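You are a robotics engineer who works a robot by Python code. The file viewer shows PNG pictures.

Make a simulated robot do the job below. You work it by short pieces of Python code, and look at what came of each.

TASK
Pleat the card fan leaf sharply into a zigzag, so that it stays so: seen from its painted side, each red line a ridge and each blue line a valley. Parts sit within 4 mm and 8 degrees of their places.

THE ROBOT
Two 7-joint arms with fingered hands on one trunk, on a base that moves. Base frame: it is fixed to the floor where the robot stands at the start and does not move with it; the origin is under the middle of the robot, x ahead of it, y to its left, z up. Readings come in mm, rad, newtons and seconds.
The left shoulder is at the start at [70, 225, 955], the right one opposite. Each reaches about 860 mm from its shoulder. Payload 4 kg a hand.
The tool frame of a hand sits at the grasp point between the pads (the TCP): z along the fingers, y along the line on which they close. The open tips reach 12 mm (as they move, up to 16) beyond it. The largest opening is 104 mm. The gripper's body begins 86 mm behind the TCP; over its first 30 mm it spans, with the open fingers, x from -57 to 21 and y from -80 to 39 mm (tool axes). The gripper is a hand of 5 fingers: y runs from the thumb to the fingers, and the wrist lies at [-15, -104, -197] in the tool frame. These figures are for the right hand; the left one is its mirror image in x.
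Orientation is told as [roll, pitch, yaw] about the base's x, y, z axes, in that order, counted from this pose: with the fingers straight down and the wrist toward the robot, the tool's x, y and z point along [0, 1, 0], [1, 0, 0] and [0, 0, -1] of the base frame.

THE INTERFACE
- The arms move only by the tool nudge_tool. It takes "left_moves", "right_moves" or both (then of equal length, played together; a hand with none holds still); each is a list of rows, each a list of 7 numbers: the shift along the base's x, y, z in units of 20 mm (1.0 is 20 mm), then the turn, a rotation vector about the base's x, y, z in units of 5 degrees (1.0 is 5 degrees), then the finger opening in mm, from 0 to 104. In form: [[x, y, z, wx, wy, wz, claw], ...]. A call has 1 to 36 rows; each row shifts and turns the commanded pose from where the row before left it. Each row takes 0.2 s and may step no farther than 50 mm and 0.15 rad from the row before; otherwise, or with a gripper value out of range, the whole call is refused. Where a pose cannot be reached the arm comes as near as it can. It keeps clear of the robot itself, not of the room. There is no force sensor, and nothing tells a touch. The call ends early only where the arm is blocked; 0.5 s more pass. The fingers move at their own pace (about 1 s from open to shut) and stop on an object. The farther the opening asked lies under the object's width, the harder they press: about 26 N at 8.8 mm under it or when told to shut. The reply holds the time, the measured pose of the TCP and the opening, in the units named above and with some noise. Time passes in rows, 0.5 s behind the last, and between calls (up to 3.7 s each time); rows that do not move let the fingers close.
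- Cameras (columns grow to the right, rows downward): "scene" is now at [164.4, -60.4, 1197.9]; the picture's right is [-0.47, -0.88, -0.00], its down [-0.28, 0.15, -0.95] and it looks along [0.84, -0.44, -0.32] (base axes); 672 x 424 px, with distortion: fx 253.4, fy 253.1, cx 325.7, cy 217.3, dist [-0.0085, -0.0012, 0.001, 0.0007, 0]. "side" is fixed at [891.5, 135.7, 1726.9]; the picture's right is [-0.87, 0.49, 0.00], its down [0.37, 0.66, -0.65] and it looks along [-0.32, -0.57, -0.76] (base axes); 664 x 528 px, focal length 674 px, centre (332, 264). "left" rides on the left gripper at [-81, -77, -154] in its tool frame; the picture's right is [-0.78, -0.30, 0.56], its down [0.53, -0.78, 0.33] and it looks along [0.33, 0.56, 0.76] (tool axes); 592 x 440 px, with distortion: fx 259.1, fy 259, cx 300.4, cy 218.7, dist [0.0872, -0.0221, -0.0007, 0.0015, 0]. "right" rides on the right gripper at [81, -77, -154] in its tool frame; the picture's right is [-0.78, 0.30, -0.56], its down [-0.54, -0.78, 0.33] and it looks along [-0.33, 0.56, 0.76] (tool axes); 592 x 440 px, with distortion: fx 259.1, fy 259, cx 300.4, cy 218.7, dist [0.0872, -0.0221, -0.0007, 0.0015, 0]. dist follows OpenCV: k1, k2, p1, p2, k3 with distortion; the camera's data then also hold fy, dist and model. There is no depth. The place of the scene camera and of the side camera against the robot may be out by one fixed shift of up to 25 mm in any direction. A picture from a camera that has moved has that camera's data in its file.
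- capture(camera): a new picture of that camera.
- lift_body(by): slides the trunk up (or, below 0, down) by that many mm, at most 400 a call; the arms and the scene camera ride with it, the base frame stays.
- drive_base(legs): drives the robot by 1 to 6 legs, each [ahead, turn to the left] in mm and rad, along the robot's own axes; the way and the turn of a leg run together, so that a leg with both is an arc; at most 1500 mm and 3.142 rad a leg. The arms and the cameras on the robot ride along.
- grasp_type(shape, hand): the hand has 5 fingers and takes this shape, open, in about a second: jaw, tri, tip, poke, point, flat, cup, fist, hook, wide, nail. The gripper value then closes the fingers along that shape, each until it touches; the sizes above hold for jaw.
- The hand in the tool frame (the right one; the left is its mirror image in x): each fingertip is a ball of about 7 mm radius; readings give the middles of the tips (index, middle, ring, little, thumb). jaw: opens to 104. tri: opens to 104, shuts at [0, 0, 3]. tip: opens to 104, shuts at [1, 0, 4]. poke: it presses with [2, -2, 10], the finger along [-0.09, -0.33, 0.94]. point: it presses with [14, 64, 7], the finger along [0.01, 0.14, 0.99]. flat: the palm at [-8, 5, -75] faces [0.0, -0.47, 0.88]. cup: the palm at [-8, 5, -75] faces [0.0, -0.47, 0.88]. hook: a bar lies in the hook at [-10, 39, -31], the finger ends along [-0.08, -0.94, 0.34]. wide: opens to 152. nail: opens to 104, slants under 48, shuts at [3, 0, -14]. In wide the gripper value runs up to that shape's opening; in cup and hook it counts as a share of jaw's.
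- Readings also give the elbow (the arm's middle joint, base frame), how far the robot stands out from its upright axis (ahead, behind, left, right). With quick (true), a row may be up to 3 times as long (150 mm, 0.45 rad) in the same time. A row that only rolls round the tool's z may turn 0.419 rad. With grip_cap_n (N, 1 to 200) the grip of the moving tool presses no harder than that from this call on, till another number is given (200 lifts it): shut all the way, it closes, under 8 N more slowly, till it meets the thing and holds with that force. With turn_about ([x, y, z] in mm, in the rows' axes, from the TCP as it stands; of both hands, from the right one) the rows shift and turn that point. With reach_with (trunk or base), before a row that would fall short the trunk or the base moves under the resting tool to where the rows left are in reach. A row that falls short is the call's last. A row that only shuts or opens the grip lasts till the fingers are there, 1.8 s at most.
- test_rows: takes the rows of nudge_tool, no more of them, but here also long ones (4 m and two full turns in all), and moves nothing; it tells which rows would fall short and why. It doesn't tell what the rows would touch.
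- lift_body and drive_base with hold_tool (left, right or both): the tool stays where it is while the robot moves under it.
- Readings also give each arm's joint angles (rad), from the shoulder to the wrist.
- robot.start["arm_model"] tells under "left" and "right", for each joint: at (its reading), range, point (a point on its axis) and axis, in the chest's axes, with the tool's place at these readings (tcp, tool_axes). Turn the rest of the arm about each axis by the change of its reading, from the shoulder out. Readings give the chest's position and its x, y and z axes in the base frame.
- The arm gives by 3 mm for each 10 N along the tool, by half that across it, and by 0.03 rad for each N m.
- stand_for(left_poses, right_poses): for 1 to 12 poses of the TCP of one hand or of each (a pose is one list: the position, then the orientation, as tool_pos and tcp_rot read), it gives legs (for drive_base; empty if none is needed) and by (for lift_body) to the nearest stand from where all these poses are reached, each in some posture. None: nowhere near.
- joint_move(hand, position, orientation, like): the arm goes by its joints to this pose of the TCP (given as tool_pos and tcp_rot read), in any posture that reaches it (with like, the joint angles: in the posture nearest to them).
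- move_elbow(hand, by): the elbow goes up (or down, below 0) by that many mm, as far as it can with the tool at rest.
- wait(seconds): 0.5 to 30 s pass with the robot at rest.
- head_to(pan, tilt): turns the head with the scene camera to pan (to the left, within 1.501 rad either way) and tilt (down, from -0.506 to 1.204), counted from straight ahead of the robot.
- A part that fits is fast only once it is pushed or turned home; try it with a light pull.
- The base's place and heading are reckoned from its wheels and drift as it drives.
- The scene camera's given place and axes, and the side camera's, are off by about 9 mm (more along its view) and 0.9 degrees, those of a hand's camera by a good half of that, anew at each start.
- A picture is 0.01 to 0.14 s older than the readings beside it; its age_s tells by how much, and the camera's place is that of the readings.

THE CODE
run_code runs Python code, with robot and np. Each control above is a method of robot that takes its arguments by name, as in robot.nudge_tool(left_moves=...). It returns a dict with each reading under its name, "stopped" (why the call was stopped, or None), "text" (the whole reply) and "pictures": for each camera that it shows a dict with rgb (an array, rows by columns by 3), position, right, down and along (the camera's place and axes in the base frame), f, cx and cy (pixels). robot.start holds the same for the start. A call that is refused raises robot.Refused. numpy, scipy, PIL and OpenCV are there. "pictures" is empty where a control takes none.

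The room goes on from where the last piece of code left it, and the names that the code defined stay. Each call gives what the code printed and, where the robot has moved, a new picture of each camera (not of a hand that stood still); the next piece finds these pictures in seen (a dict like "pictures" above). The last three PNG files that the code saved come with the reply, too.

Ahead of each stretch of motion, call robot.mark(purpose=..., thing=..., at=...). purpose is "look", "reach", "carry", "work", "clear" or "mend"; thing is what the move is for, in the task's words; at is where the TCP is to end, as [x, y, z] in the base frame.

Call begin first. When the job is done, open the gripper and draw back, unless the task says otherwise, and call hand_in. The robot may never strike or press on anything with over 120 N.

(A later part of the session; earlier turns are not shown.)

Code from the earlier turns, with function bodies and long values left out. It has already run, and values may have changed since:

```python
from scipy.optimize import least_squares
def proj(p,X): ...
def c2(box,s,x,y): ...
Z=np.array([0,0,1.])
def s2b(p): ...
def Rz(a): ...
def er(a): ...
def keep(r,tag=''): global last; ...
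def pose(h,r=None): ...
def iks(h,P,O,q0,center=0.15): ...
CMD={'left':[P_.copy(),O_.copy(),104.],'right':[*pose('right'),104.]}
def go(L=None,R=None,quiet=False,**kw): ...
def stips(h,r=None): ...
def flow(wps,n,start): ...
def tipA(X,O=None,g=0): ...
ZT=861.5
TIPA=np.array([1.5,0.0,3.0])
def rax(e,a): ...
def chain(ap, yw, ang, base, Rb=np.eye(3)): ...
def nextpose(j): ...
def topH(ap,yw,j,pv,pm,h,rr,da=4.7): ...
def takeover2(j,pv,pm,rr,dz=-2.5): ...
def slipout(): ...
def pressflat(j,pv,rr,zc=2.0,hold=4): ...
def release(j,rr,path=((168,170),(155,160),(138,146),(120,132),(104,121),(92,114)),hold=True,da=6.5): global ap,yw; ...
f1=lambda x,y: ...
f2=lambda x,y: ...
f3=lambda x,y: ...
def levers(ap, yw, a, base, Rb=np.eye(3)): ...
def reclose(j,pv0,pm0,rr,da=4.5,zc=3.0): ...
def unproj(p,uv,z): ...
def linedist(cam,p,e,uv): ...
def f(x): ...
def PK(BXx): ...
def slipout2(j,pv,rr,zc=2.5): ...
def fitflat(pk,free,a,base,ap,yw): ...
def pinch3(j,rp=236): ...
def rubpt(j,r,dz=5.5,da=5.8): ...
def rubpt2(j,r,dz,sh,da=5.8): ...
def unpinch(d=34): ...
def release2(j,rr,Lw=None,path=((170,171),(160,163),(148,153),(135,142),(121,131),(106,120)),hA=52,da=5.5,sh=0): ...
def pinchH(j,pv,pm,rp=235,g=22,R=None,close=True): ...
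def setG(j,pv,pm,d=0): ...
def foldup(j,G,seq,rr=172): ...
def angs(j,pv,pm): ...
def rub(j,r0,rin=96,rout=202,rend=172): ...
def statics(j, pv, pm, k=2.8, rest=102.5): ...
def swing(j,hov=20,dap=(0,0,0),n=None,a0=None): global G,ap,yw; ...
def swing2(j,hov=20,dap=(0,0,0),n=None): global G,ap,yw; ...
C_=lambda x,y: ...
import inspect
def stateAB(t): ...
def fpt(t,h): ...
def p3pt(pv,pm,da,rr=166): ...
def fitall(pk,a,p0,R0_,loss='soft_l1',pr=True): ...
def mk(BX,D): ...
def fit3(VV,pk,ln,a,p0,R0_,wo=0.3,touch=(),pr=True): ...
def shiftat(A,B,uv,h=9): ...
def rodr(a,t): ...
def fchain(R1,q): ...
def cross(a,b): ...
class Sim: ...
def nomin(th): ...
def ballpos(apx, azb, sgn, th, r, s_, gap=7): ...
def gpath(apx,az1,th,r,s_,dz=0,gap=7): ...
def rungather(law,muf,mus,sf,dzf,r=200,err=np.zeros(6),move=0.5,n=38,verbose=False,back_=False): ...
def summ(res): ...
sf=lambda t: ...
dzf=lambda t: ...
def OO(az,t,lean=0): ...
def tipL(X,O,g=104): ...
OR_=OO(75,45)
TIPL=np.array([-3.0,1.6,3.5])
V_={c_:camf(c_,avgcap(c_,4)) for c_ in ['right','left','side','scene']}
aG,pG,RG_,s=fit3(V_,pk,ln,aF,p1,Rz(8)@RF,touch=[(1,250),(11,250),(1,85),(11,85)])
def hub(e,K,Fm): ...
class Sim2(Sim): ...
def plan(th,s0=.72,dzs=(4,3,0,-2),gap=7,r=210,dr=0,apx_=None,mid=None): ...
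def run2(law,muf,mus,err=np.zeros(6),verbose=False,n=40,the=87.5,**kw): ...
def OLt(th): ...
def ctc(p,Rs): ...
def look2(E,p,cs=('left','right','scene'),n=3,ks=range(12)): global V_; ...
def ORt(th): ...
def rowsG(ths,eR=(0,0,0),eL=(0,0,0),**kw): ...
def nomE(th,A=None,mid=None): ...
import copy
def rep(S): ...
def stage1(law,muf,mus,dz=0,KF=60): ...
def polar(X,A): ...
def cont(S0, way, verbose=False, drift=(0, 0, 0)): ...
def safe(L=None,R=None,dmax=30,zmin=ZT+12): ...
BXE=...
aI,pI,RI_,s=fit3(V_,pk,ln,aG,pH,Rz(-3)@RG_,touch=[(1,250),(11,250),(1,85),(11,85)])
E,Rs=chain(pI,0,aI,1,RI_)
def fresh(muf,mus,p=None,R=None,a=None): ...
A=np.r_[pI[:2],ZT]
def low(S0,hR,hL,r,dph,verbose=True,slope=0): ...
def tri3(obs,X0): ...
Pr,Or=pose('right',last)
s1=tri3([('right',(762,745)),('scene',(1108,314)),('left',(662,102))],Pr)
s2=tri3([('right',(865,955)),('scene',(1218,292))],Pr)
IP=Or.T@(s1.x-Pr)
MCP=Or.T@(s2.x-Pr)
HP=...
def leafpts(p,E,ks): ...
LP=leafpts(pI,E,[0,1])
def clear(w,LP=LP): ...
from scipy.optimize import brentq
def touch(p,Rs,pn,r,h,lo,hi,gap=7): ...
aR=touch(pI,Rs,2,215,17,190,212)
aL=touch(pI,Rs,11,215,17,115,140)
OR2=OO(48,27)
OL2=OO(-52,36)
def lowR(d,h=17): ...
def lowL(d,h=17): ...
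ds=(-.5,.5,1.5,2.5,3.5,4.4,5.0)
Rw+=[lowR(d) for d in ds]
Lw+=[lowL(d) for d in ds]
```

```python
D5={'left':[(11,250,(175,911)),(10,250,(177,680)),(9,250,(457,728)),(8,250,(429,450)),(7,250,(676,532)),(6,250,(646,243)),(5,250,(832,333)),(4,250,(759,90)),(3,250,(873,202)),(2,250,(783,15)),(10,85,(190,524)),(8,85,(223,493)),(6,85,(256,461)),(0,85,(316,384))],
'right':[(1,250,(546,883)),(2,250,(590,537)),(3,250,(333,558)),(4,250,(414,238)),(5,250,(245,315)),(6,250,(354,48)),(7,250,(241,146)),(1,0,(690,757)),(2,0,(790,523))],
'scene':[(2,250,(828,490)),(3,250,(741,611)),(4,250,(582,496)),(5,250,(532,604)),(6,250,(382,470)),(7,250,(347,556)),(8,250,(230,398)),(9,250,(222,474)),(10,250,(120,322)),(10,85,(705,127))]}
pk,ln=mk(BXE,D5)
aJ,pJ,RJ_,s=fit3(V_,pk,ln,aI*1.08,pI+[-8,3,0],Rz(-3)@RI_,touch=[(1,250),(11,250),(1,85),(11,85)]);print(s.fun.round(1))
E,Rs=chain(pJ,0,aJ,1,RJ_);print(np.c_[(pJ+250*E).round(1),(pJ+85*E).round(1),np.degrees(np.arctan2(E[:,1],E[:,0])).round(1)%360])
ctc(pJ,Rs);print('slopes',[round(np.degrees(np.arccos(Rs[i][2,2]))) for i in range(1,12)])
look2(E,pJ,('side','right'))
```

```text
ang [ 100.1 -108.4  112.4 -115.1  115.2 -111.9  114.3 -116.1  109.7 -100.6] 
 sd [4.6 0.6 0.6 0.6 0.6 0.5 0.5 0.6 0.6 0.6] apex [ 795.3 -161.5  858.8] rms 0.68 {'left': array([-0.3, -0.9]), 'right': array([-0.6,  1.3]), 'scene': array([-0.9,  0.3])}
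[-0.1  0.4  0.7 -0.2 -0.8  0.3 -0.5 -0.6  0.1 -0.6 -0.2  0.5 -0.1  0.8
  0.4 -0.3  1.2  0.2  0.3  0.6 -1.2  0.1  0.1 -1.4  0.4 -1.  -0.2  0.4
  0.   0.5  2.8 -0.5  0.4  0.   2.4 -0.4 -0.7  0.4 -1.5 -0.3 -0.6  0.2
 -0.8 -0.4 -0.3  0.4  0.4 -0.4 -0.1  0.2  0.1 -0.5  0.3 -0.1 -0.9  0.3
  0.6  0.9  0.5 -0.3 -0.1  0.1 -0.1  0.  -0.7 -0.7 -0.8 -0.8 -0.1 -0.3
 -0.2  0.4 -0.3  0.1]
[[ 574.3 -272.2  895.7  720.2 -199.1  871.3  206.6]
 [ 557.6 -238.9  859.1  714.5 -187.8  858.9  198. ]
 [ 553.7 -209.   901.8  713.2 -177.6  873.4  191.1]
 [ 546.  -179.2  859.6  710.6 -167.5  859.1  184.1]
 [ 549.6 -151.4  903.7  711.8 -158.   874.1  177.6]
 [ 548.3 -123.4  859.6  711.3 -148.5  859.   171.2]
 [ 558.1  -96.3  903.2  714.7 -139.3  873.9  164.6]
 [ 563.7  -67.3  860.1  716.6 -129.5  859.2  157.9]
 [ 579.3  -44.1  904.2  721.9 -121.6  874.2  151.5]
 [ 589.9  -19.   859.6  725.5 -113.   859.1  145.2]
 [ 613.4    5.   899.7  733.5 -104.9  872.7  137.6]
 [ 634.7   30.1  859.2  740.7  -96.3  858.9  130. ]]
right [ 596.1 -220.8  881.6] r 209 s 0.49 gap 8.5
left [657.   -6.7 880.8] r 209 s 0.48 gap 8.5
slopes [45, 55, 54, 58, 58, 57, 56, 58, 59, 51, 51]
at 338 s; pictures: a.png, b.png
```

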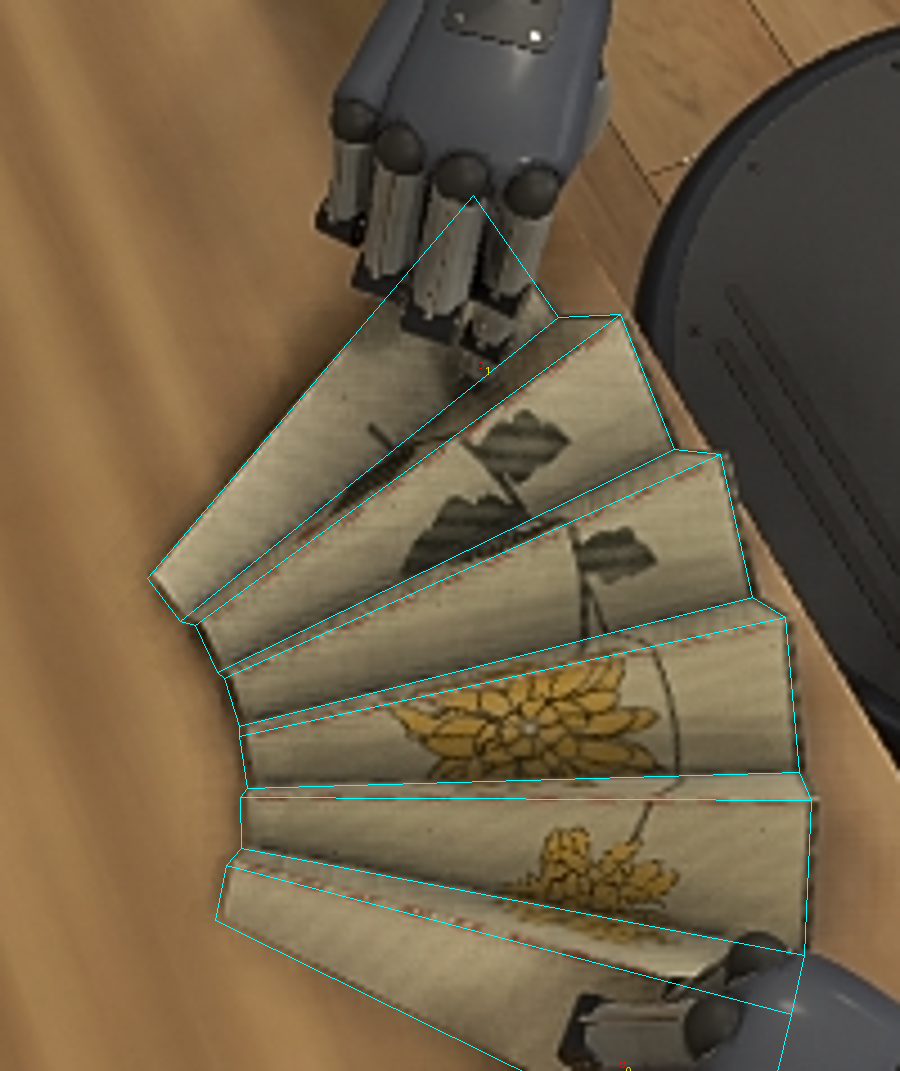

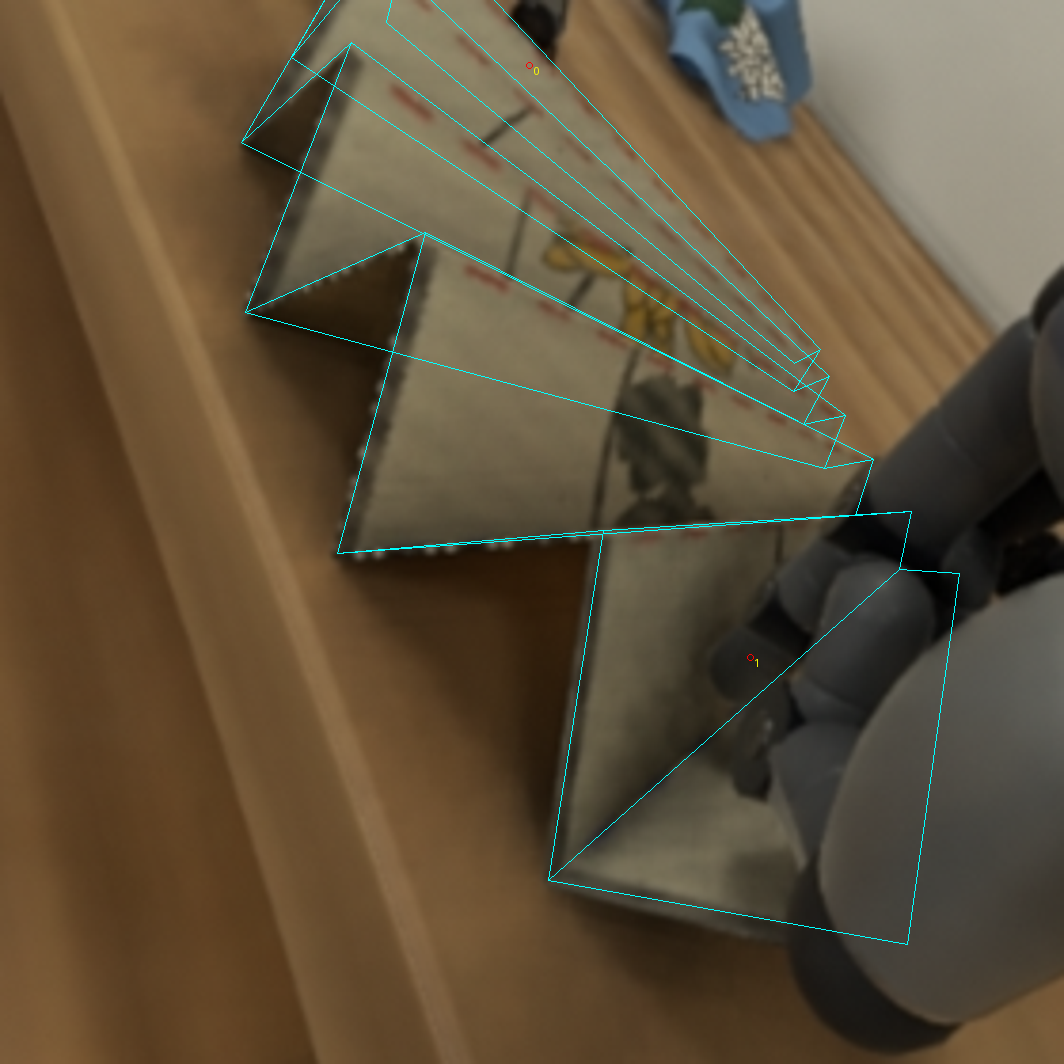

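```python
src=inspect.getsource(Sim2.step)
import textwrap
src=textwrap.dedent(src)
src=src.replace("n0=sd*Rs0[pn][:,2];c=xo-n0*np.dot(n0,xo-p0);","n0,c=cgeo(pn,sd,xo,p0,E0,Rs0);")
src=src.replace("n=sd*Rs[pn][:,2];g=max(7-np.dot(n,xc-p),0);","n,cc=cgeo(pn,sd,xc,p,E,Rs);g=max(7-np.dot(n,xc-p),0);").replace("M[pn]+=cross(xc-p,G_)","M[pn]+=cross(cc-p,G_)").replace("s.muf*s.lf[i]","s.mufs[i]*s.lf[i]")
def cgeo(pn,sd,x,p,E,Rs):
    if sd: n=sd*Rs[pn][:,2];return n,x-n*np.dot(n,x-p)
    e=E[0];l=np.hypot(e[0],e[1]);eh=np.array([e[0],e[1],0])/l;return np.array([-eh[1],eh[0],0]),p+e*np.dot(eh,x-p)/l
ns={};exec(src,globals(),ns)
class Sim3(Sim2): step=ns['step']
for mfr,mfl,ms in((.35,.35,.35),(.8,.35,.35),(.35,.35,.25),(.8,.8,.35)):
    a_=np.array([0,95,-103,103,-104,105,-104,105,-104,103,-100.])
    S=Sim3(pJ+[0,0,5],rax(er(198),3)@RJ_,np.abs(a_[1:]),'A',mfl,ms);S.r[:]=np.radians(93.5);S.KF=60;S.mufs=[mfr,mfl]
    for _ in range(5): S.step([])
    A_=np.r_[S.p[:2],ZT];a0_=np.degrees(np.arctan2(S.E[0,1],S.E[0,0]))%360+1.9;aL_=brentq(lambda az:np.dot(S.Rs[10][:,2],A_+205*er(az)+Z*12-S.p)-7,110,145)
    print(mfr,mfl,ms,np.degrees(S.q).round(0),S.p.round(0),round(a0_,1),round(aL_,1))
    ds=list(np.arange(-.4,4.01,.2))+list(np.arange(3.8,-1.5,-.3))
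    for i,d in enumerate(ds):
        S.step([(0,0,A_+215*er(a0_-d*1.3)+Z*(26+d)),(10,1,A_+205*er(aL_+d*.5)+Z*12)],it=3)
        if i in(10,14,18,22,len(ds)-1): print('   %.1f'%d,rep(S))
```

```text
0.35 0.35 0.35 [ 95. 103. 103. 102. 105. 104. 105. 103. 103. 100.] [ 795. -162.  861.] 209.2 123.7
   1.6 [ 96 102 103 102 104 104 105 103 103 100] h[0 0 0 0 0 0] ct[205.39, -0.09, 205.1, 0.77] F[-1  5  0][-4 -6 -5] p[ 786. -168.  861.]
   2.4 [ 96 102 103 102 104 104 104 103 103 100] h[0 0 0 0 0 0] ct[199.69, -0.11, 205.03, 0.77] F[0 6 0][-5 -6 -6] p[ 781. -171.  861.]
   3.2 [ 97 102 103 102 104 103 104 103 103 100] h[0 0 0 0 0 0] ct[193.96, -0.14, 204.87, 0.77] F[0 6 0][-5 -6 -6] p[ 775. -174.  861.]
   4.0 [ 97 102 103 102 104 103 104 103 103 100] h[0 0 0 0 0 0] ct[188.22, -0.16, 204.62, 0.77] F[0 7 0][-5 -6 -6] p[ 770. -177.  861.]
   -1.3 [ 97 101 103 101 103 103 104 102 102  99] h[0 0 0 0 0 0] ct[185.57, -0.53, 205.61, 0.9] F[0 0 0][0 0 0] p[ 770. -177.  861.]
0.8 0.35 0.35 [ 95. 103. 103. 102. 105. 104. 105. 103. 103. 100.] [ 795. -162.  861.] 209.2 123.7
   1.6 [103 103 103 102 105 104 105 103 103 100] h[0 0 0 0 0 0] ct[212.7, 0.02, 203.8, 0.76] F[ 0 15 -9][-11 -16 -14] p[ 792. -163.  861.]
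   2.4 [108 103 104 103 105 104 105 103 103 101] h[0 0 0 0 0 0] ct[211.33, 0.06, 203.52, 0.76] F[  0  15 -10][-12 -18 -16] p[ 790. -163.  861.]
   3.2 [113 103 104 103 105 104 105 104 104 102] h[0 0 0 0 0 0] ct[210.15, 0.11, 203.36, 0.76] F[  0  15 -10][-12 -20 -18] p[ 789. -164.  861.]
   4.0 [118 103 104 103 105 104 105 104 105 103] h[0 0 0 0 0 0] ct[209.2, 0.14, 203.26, 0.76] F[  0  16 -10][-13 -21 -20] p[ 788. -165.  861.]
   -1.3 [103 102 103 102 104 104 105 103 104 102] h[0 0 0 0 0 0] ct[207.62, -0.16, 203.2, 0.88] F[0 0 0][0 0 0] p[ 788. -165.  861.]
0.35 0.35 0.25 [ 95. 103. 103. 102. 105. 104. 105. 103. 103. 100.] [ 795. -162.  861.] 209.2 123.7
   1.6 [ 95 102 103 102 104 103 104 103 103 100] h[0 0 0 0 0 0] ct[204.94, -0.09, 205.01, 0.77] F[0 4 0][-3 -4 -4] p[ 785. -168.  861.]
   2.4 [ 95 102 103 102 104 103 104 103 103 100] h[0 0 0 0 0 0] ct[199.04, -0.12, 204.84, 0.77] F[0 4 0][-3 -4 -4] p[ 780. -171.  861.]
   3.2 [ 95 102 103 102 104 103 104 103 103 100] h[0 0 0 0 0 0] ct[193.11, -0.15, 204.56, 0.77] F[0 4 0][-3 -4 -4] p[ 775. -174.  861.]
   4.0 [ 95 102 103 102 104 103 104 103 102 100] h[0 0 0 0 0 0] ct[187.22, -0.18, 204.1, 0.77] F[0 5 0][-3 -4 -4] p[ 769. -177.  861.]
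   -1.3 [ 95 101 102 101 103 103 104 102 102  99] h[0 0 0 0 0 0] ct[184.79, -0.57, 205.11, 0.9] F[0 0 0][0 0 0] p[ 769. -177.  861.]
0.8 0.8 0.35 [ 95. 103. 103. 102. 105. 104. 105. 103. 103. 100.] [ 795. -162.  861.] 209.2 123.7
   1.6 [104 103 104 102 105 104 105 103 103 101] h[0 0 0 0 0 0] ct[212.19, 0.03, 204.98, 0.77] F[-1 15 -9][ -8 -17  -7] p[ 792. -164.  861.]
   2.4 [109 103 104 103 105 104 105 103 104 102] h[0 0 0 0 0 0] ct[210.9, 0.07, 204.97, 0.77] F[ -1  16 -10][ -9 -18 -11] p[ 790. -165.  861.]
   3.2 [114 103 104 103 105 104 105 104 105 104] h[0 0 0 0 0 0] ct[209.78, 0.11, 204.96, 0.76] F[  0  16 -10][-11 -19 -14] p[ 789. -166.  861.]
   4.0 [119 103 104 103 105 104 105 104 105 104] h[0 0 0 0 0 0] ct[208.88, 0.15, 204.95, 0.76] F[  0  16 -10][-12 -21 -16] p[ 789. -166.  861.]
   -1.3 [103 102 103 103 104 104 105 103 104 103] h[0 0 0 0 0 0] ct[207.11, -0.15, 204.93, 0.88] F[0 0 0][0 0 0] p[ 788. -166.  861.]
at 338 s; pictures: none, as the robot has not moved
```

```python
def lowL2(d,h): return tipL(A+215*er(aL+d)+Z*h,OL2)
Lw=[lowL2(*x_) for x_ in((3.6,18),(2.0,14.5),(1.6,11.8),(2.6,11.3),(3.6,11.5),(4.4,11.9),(5.0,12.3))]
safe(Lw,None,8,ZT+10)
robot.mark(purpose="work",thing="last ridge of the fan leaf",at=s2b(Lw[-1][0]).round(0).tolist())
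go(L=Lw)
look2(E,pJ,('left',),n=4)
```

```text
left [655.7  -9.8 880.5] -> [655.7  -9.8 873.8] step 6.9 zmin 872.8
left P [656.   -3.1 876. ] lag [-0.   2.2  0.3] rot [-0.1 -0.4 -0. ] w 0.2 q [0.593, 1.262, -0.625, 1.335, -0.557, 0.956, 1.691]
   tips [[-1.1, 1.1, 3.1], [9.0, -2.9, -45.9], [24.8, -7.3, -55.6], [37.0, -8.4, -62.1], [-6.4, -3.6, -41.1]]
["left joints allow a turn about the tool's z of: [5.061, -0.698]"]
at 339 s; pictures: scene, left, side, a.png
```

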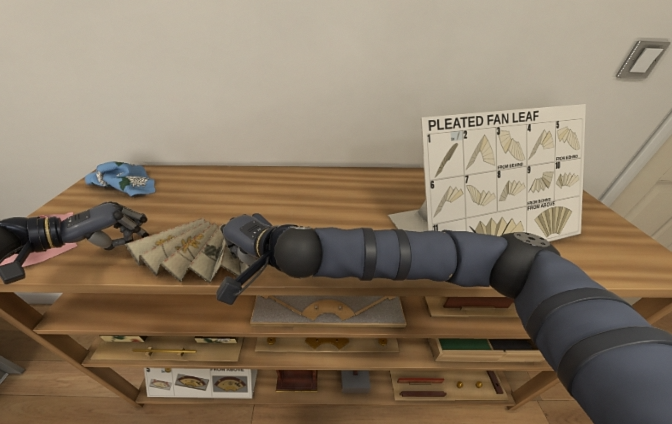

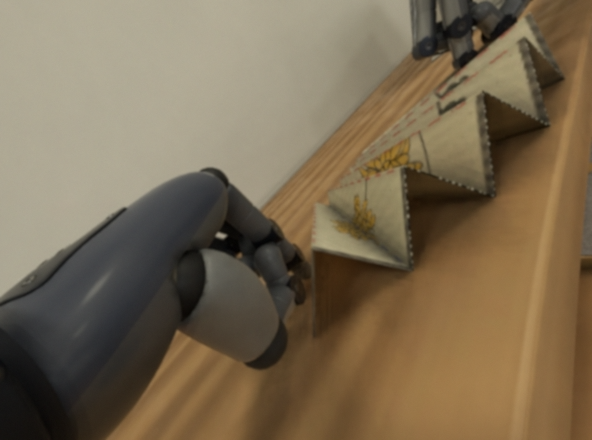

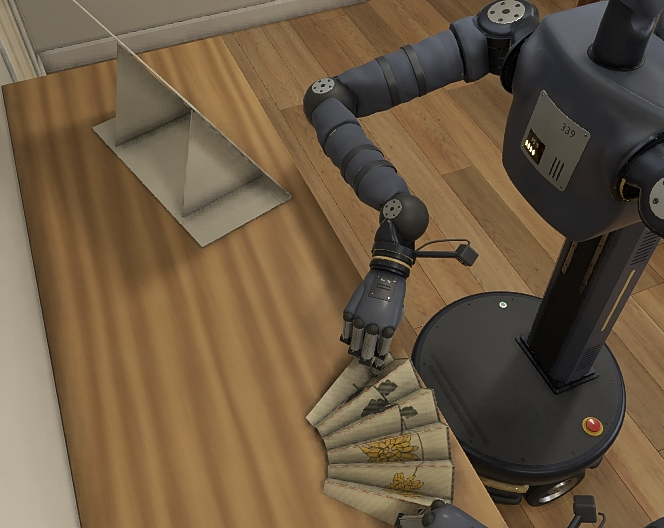

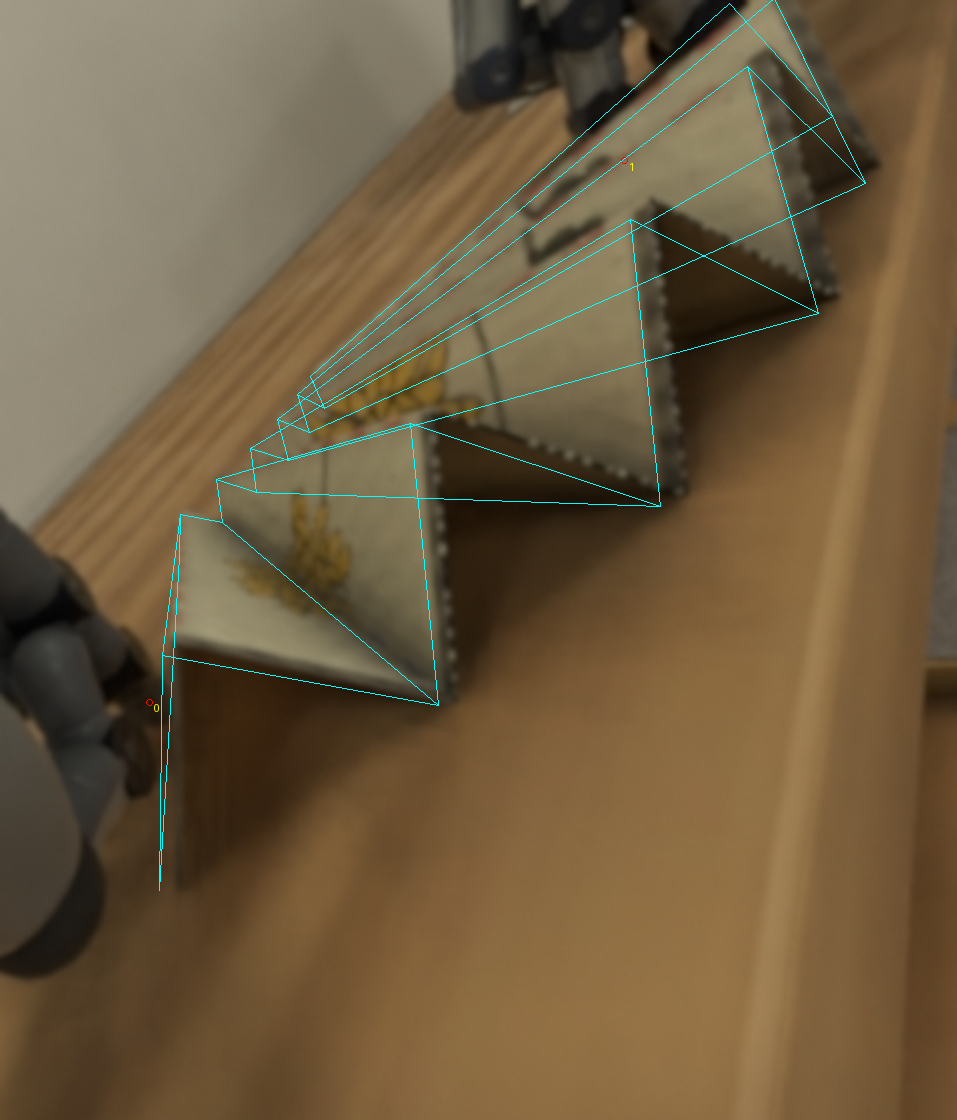

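```python
src=inspect.getsource(fit3).replace("return np.r_[o,x[16:]*wo]","return np.r_[o,x[16:]*wo,(x[:10]-a[1:])*0.03]");exec(src,globals())
pk,ln=mk(BXE,{'left':[(11,250,(180,890)),(10,250,(172,640)),(9,250,(459,702)),(8,250,(436,411)),(7,250,(690,494)),(6,250,(654,199)),(5,250,(841,296)),(4,250,(769,52)),(3,250,(881,163)),(10,85,(181,510)),(8,85,(219,477))]})
pk+=[('side',0,85,(305.3,418.6)),('side',11,85,(322,491.5))]
aK,pK,RK_,s=fit3(V_,pk,ln,aJ,pJ,RJ_,touch=[(1,250),(3,250),(5,250),(7,250),(9,250),(11,250),(1,85),(11,85)]);print(s.fun.round(1))
E,Rs=chain(pK,0,aK,1,RK_);print(np.c_[(pK+250*E).round(1),np.degrees(np.arctan2(E[:,1],E[:,0])).round(1)%360])
ctc(pK,Rs)
```

```text
ang [  80.8 -126.8  119.5 -111.3  113.7 -112.7  114.8 -114.4  110.9 -105.2] 
 sd [11.8  4.2  3.3  1.2  1.1  0.7  0.6  0.5  0.6  0.6] apex [ 792.6 -157.9  860.6] rms 0.38 {'left': array([ 0.8, -0.3]), 'side': array([ 0.6, -1.8])}
[ 0.  -0.2  0.8  0.2 -0.7  0.5 -0.1 -0.8  0.   0.1 -0.  -0.1  0.1  0.6
  0.2 -1.6 -0.4  0.1  0.1  0.4  0.  -0.   0.1 -0.2 -0.1  0.4 -0.1 -0.
 -0.2 -0.2 -0.1 -0.2 -0.2 -0.2  0.3 -0.1  0.2 -0.6 -0.6 -0.6  0.2  0.1
 -0.  -0.   0.   0.1  0.  -0.1]
[[ 571.9 -274.3  876.2  207.8]
 [ 552.6 -228.   861.3  196.3]
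 [ 551.6 -204.7  908.   191. ]
 [ 543.8 -182.3  861.4  185.6]
 [ 546.5 -152.7  904.4  178.8]
 [ 545.  -123.7  860.9  172.1]
 [ 554.3  -96.4  904.5  165.5]
 [ 559.3  -67.9  860.9  158.9]
 [ 574.4  -44.1  904.9  152.5]
 [ 585.4  -18.   861.   146. ]
 [ 607.4    4.7  902.6  138.7]
 [ 627.1   29.5  861.   131.5]]
right [ 596.3 -221.3  881.5] r 207 s 0.36 gap 14.1
left [656.8  -5.9 874.1] r 204 s 0.26 gap 7.0
at 339 s; pictures: none, as the robot has not moved
```

```python
B=np.array([791.5,-157.5,ZT]);OR3=OO(62,32);OL3=OO(-35,25)
Rw=[lowR(d,h) for d,h in((4.6,17.2),(3.9,17.5),(3.0,18),(2.0,18.5),(0.8,19),(-0.6,20),(-1.6,23))]
Lw=[lowL2(*x_) for x_ in((4.5,12.3),(3.8,12.3),(2.8,12.3),(1.6,12.3),(0.2,12.6),(-1.4,13.5),(-2.6,18))]
Lw+=flow([tipL(A+215*er(aL-2.4)+Z*40,OO(-50,34)),tipL(B+215*er(140)+Z*60,OO(-46,31)),tipL(B+215*er(160)+Z*60,OO(-39,27)),tipL(B+215*er(171.5)+Z*50,OL3)],10,Lw[-1])
n=len(Lw)-7
Rw+=flow([tipA(A+215*er(aR+2.4)+Z*42,OR2,104),tipA(B+215*er(208)+Z*54,OO(53,29),104),tipA(B+215*er(215)+Z*46,OR3,104)],n,Rw[-1])
print(np.array([np.r_[polar(l_[0]+l_[1]@TIPL,B),polar(r_[0]+r_[1]@TIPA,B)] for l_,r_ in zip(Lw,Rw)]).round(1))
safe(Lw,Rw,35,ZT+10)
robot.mark(purpose="reach",thing="first panel of the fan leaf",at=s2b(Rw[-1][0]).round(0).tolist())
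go(L=Lw,R=Rw)
BXE.update(left=((130,60,560,440),2.6),right=((70,60,370,400),3.2),scene=((110,200,290,300),7.5))
look2(None,None,('left','right','side'),n=4)
```

```text
[[200.7 132.   12.3 204.8 199.1  19. ]
 [200.7 131.3  12.3 205.  199.9  19.1]
 [200.8 130.2  12.3 205.2 200.8  19.2]
 [200.9 128.9  12.3 205.4 201.9  19.3]
 [201.1 127.4  12.6 205.6 203.1  19.3]
 [201.2 125.7  13.5 205.9 204.6  20. ]
 [201.4 124.5  18.  206.1 205.6  23. ]
 [201.3 124.6  34.8 205.6 205.8  29.6]
 [202.2 125.9  45.7 205.7 206.1  35.7]
 [207.3 131.7  54.5 206.2 206.4  41.2]
 [213.8 138.2  59.6 208.1 206.8  46.7]
 [215.9 143.6  60.  212.1 207.3  51.9]
 [215.6 149.8  60.1 215.1 208.1  54. ]
 [215.2 156.1  60.  216.4 209.2  53.8]
 [214.9 161.7  59.7 216.7 210.8  52.9]
 [215.1 166.7  55.9 216.2 212.7  50.5]
 [215.  171.5  50.  215.  215.   46. ]]
left [655.7  -9.8 873.8] -> [ 578.9 -125.7  911.5] step 25.6 zmin 873.8
right [ 597.6 -223.2  880.5] -> [ 615.4 -280.8  907.5] step 9.8 zmin 880.5
left P [ 577.1 -118.6  913.7] lag [-1.1  3.  -0.3] rot [-0.4 -0.2  0.1] w 0.2 q [-0.129, 1.836, -0.157, 2.173, -1.354, 0.099, 2.981]
   tips [[-1.1, 1.1, 3.1], [9.0, -2.9, -45.9], [24.8, -7.3, -55.6], [37.0, -8.4, -62.1], [-6.4, -3.6, -41.1]]
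right P [ 616.1 -280.7  910.9] lag [0.2 2.2 0.9] rot [-0.1 -0.1  0.1] w 0.0 q [1.447, 0.456, -1.611, 1.824, 0.719, -0.41, 0.78]
   tips [[1.2, 0.3, 3.2], [-8.9, -4.0, -46.4], [-24.0, -7.1, -54.7], [-37.3, -8.5, -61.3], [5.9, -3.1, -41.0]]
["left joints allow a turn about the tool's z of: [0.0, 0.0]", "right joints allow a turn about the tool's z of: [2.618, -2.443]"]
at 344 s; pictures: scene, right, left, side, a.png, b.png, c.png
```

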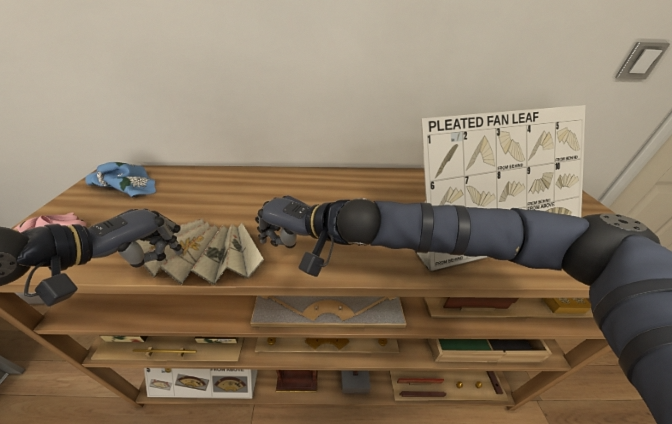

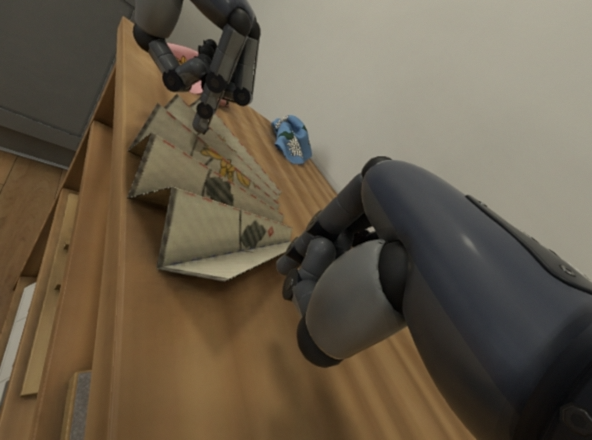

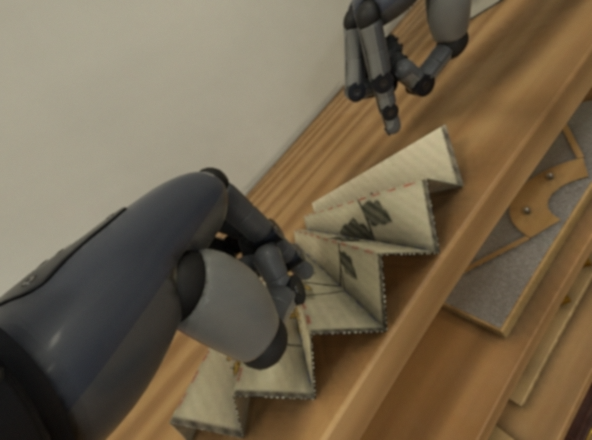

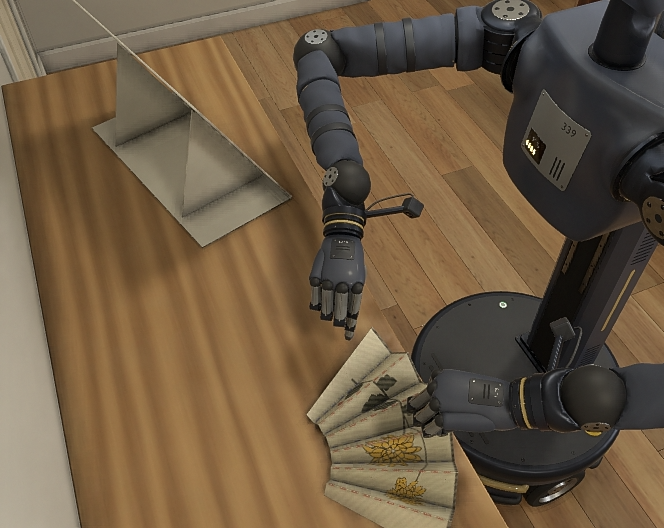

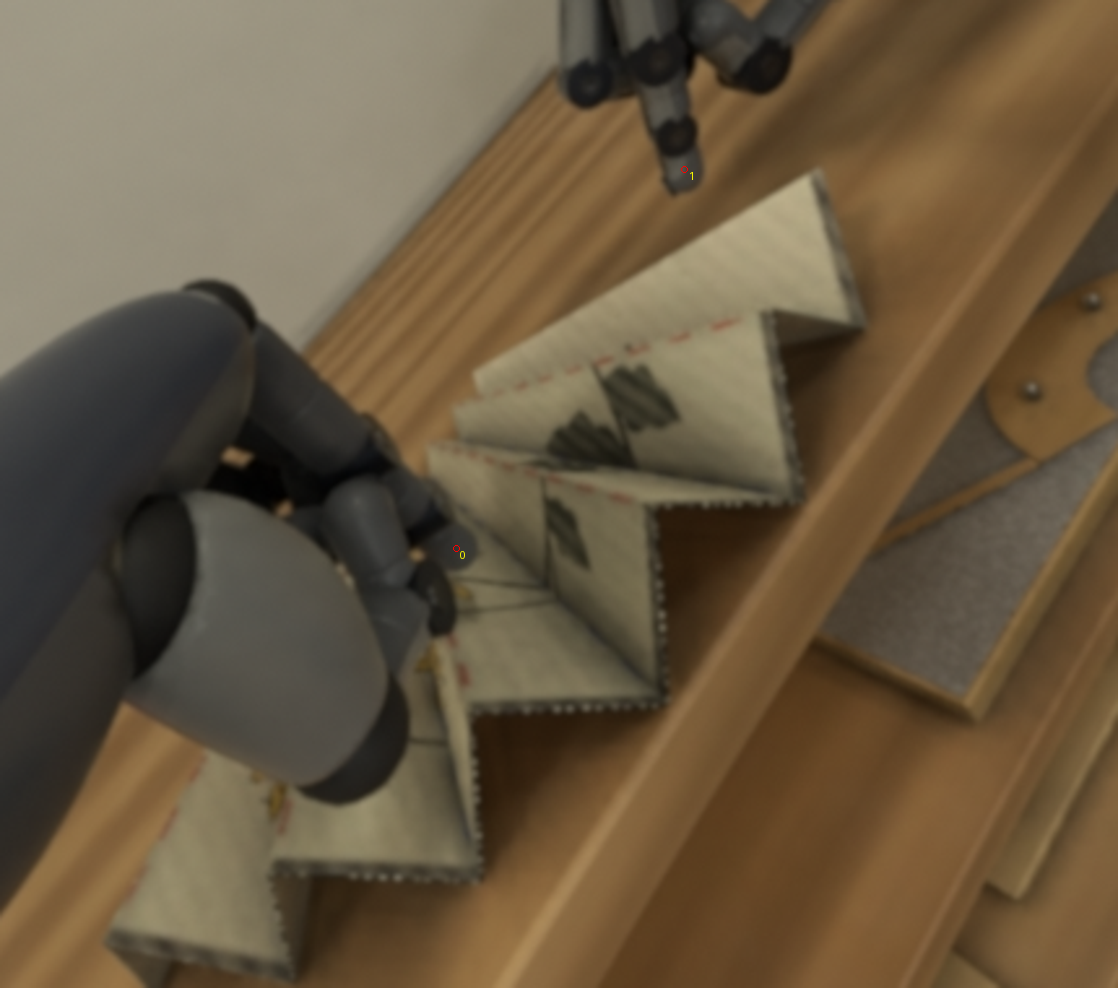

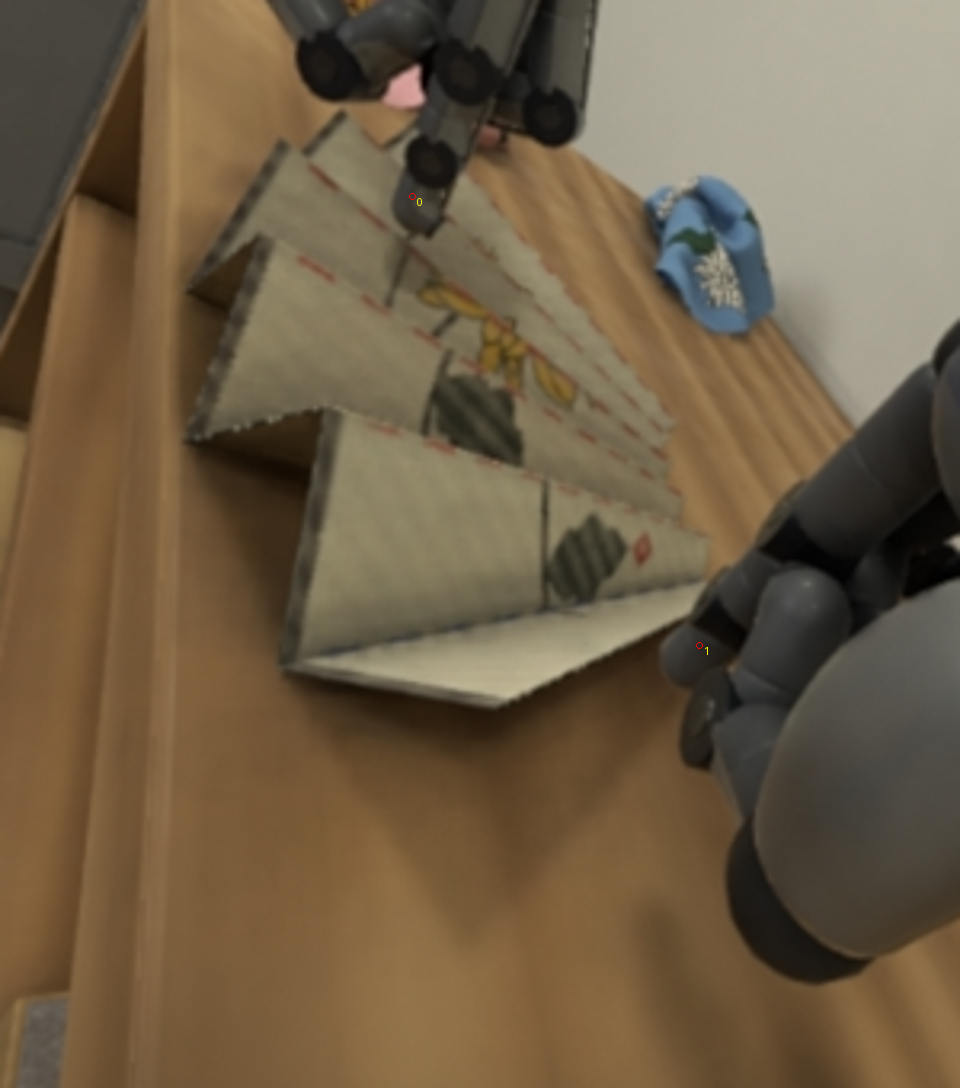

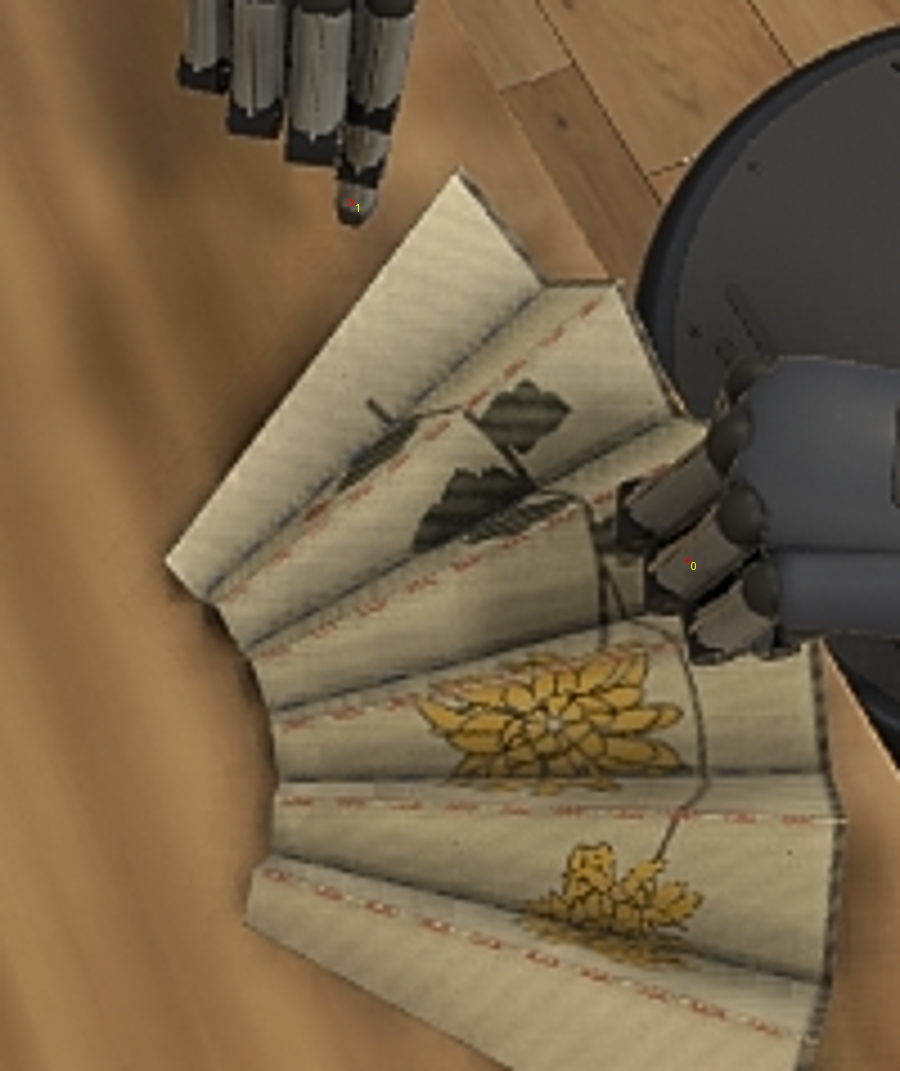

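```python
D6={'left':[(0,250,(820,167)),(1,250,(868,327)),(2,250,(773,310)),(3,250,(805,503)),(4,250,(655,507)),(5,250,(668,708)),(6,250,(472,714)),(7,250,(483,882)),(8,250,(273,872)),(9,250,(296,981)),(10,250,(106,942)),(0,85,(473,372)),(2,85,(453,409)),(4,85,(426,446))],
'right':[(0,250,(498,709)),(1,250,(278,670)),(2,250,(326,407)),(3,250,(184,443)),(4,250,(260,233)),(5,250,(186,291)),(6,250,(281,139)),(8,250,(342,110)),(2,85,(711,538)),(4,85,(683,493)),(10,85,(673,424))],
'side':[(0,85,(163,561)),(0,250,(462,167)),(1,250,(548,281)),(2,250,(624,280)),(3,250,(684,410)),(7,250,(833,772)),(8,250,(847,820)),(9,250,(832,985)),(10,250,(818,1043)),(11,85,(243,921)),(10,85,(253,870)),(8,85,(272,802)),(6,85,(270,727)),(11,0,(510,1068))]}
pk,ln=mk(BXE,D6)
aL_,pL,RL_,s=fit3(V_,pk,ln,aI,B,RI_,touch=[(1,250),(11,250),(1,85),(11,85),(5,250)]);print(s.fun.round(1))
E,Rs=chain(pL,0,aL_,1,RL_);print(np.c_[(pL+250*E).round(1),np.degrees(np.arctan2(E[:,1],E[:,0])).round(1)%360])
print('slopes',[round(np.degrees(np.arccos(Rs[i][2,2]))) for i in range(1,12)])
B=np.r_[pL[:2],ZT];print(polar(stips('left')[0],B),polar(stips('right')[0],B))
print('P5 touch',touch(pL,Rs,5,215,22,165,180),'P6 touch',touch(pL,Rs,6,215,22,165,180))
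```

```text
ang [  94.6 -102.9  103.6 -102.1  104.1 -104.4  105.7 -103.5  104.2 -101.9] 
 sd [0.6 0.5 0.5 0.5 0.6 0.6 0.6 0.6 0.7 1.7] apex [ 788.3 -158.7  859.5] rms 0.51 {'left': array([0.1, 1.2]), 'right': array([-0.9,  2.2]), 'side': array([ 1.6, -1.2])}
[ 0.2  1.3 -0.5  0.6 -0.2  0.1  0.3 -0.   0.2  0.4 -0.3 -0.6 -0.3 -0.
  0.2 -0.5 -0.4 -0.2  0.3  0.2 -0.2 -0.2  0.5  0.7 -0.2 -0.7  0.2 -1.1
  0.9 -0.3  0.2 -0.  -0.2  0.1 -0.5 -0.3 -0.2 -0.8 -1.   0.2 -0.6 -0.4
 -0.5 -0.1  0.3  0.   1.   1.5  1.5  0.5  0.1 -0.1 -0.9 -0.8  0.3 -0.3
 -0.7 -0.3 -0.6  0.4 -0.2  0.4 -0.  -0.1  0.2  0.6 -0.1 -0.1  0.   0.6
  0.5 -0.2  0.4 -0.7  0.6  0.6 -0.2 -0.8 -0.5 -0.7 -0.6 -0.7  0.   0.4
 -0.3  0.7  0.5 -0.4  0.  -0.4  0.1  0.1 -0.1  0.   0.   0.   0.  -0.1]
[[ 575.9 -286.   893.8  210.9]
 [ 556.5 -252.4  858.8  202. ]
 [ 549.6 -220.9  899.9  194.6]
 [ 540.2 -189.7  859.   187.1]
 [ 541.6 -157.1  899.8  179.6]
 [ 540.7 -124.4  859.1  172.1]
 [ 550.4  -93.8  900.4  164.7]
 [ 557.4  -62.9  858.8  157.5]
 [ 574.4  -35.8  900.1  150.1]
 [ 589.5   -7.1  859.2  142.7]
 [ 613.1   15.   900.2  135.2]
 [ 635.7   39.4  859.9  127.6]]
slopes [42, 52, 52, 52, 52, 53, 53, 53, 52, 52, 51]
[213.35565162 169.7892118   49.87708024] [209.86641041 214.80809725  46.84220614]
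P5 touch 174.88257506498334 P6 touch 169.4895569258548
at 344 s; pictures: none, as the robot has not moved
```

```python
OL4=OO(-42,28)
Lw=[tipL(B+215*er(az)+Z*h,O_) for az,h,O_ in((172.3,40,OO(-38,26)),(172.8,29,OO(-41,27.5)),(173.4,22.5,OL4),(174.4,22,OL4),(175,22,OL4))]
Rw=[tipA(B+215*er(az)+Z*h,OR3,104) for az,h in((215.6,38),(215.6,30),(215.2,25.5),(214.4,25),(213.4,25),(212.4,26),(211.4,27.3),(210.4,28.6),(209.6,29.6))]
Lw+=[Lw[-1]]*4
safe(Lw,Rw,14)
robot.mark(purpose="work",thing="first valley of the fan leaf",at=s2b(Rw[-1][0]).round(0).tolist())
go(L=Lw,R=Rw)
look2(E,pL,('left','right','side'),n=4)
```

```text
left [ 578.9 -125.7  911.5] -> [ 574.1 -139.9  883.5] step 11.4 zmin 883.5
right [ 615.4 -280.8  907.5] -> [ 601.4 -264.9  891.1] step 8.8 zmin 886.5
left P [ 574.7 -134.   885.8] lag [ 0.9  1.6 -0. ] rot [-0.3 -0.   0.3] w 0.2 q [0.084, 1.546, -0.319, 2.122, -1.208, 0.286, 2.59]
   tips [[-1.1, 1.1, 3.1], [9.0, -2.9, -45.9], [24.8, -7.3, -55.6], [37.0, -8.4, -62.1], [-6.4, -3.6, -41.1]]
right P [ 602.1 -266.5  893.2] lag [ 0.2  0.5 -0.4] rot [-0.   0.   0.2] w 0.0 q [1.36, 0.417, -1.567, 1.836, 0.623, -0.468, 0.805]
   tips [[1.2, 0.3, 3.2], [-8.9, -4.0, -46.4], [-24.0, -7.1, -54.7], [-37.3, -8.5, -61.3], [5.9, -3.1, -41.0]]
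["left joints allow a turn about the tool's z of: [5.934, 0.0]", "right joints allow a turn about the tool's z of: [1.92, -2.269]"]
at 346 s; pictures: scene, right, left, side, a.png, b.png, c.png
```

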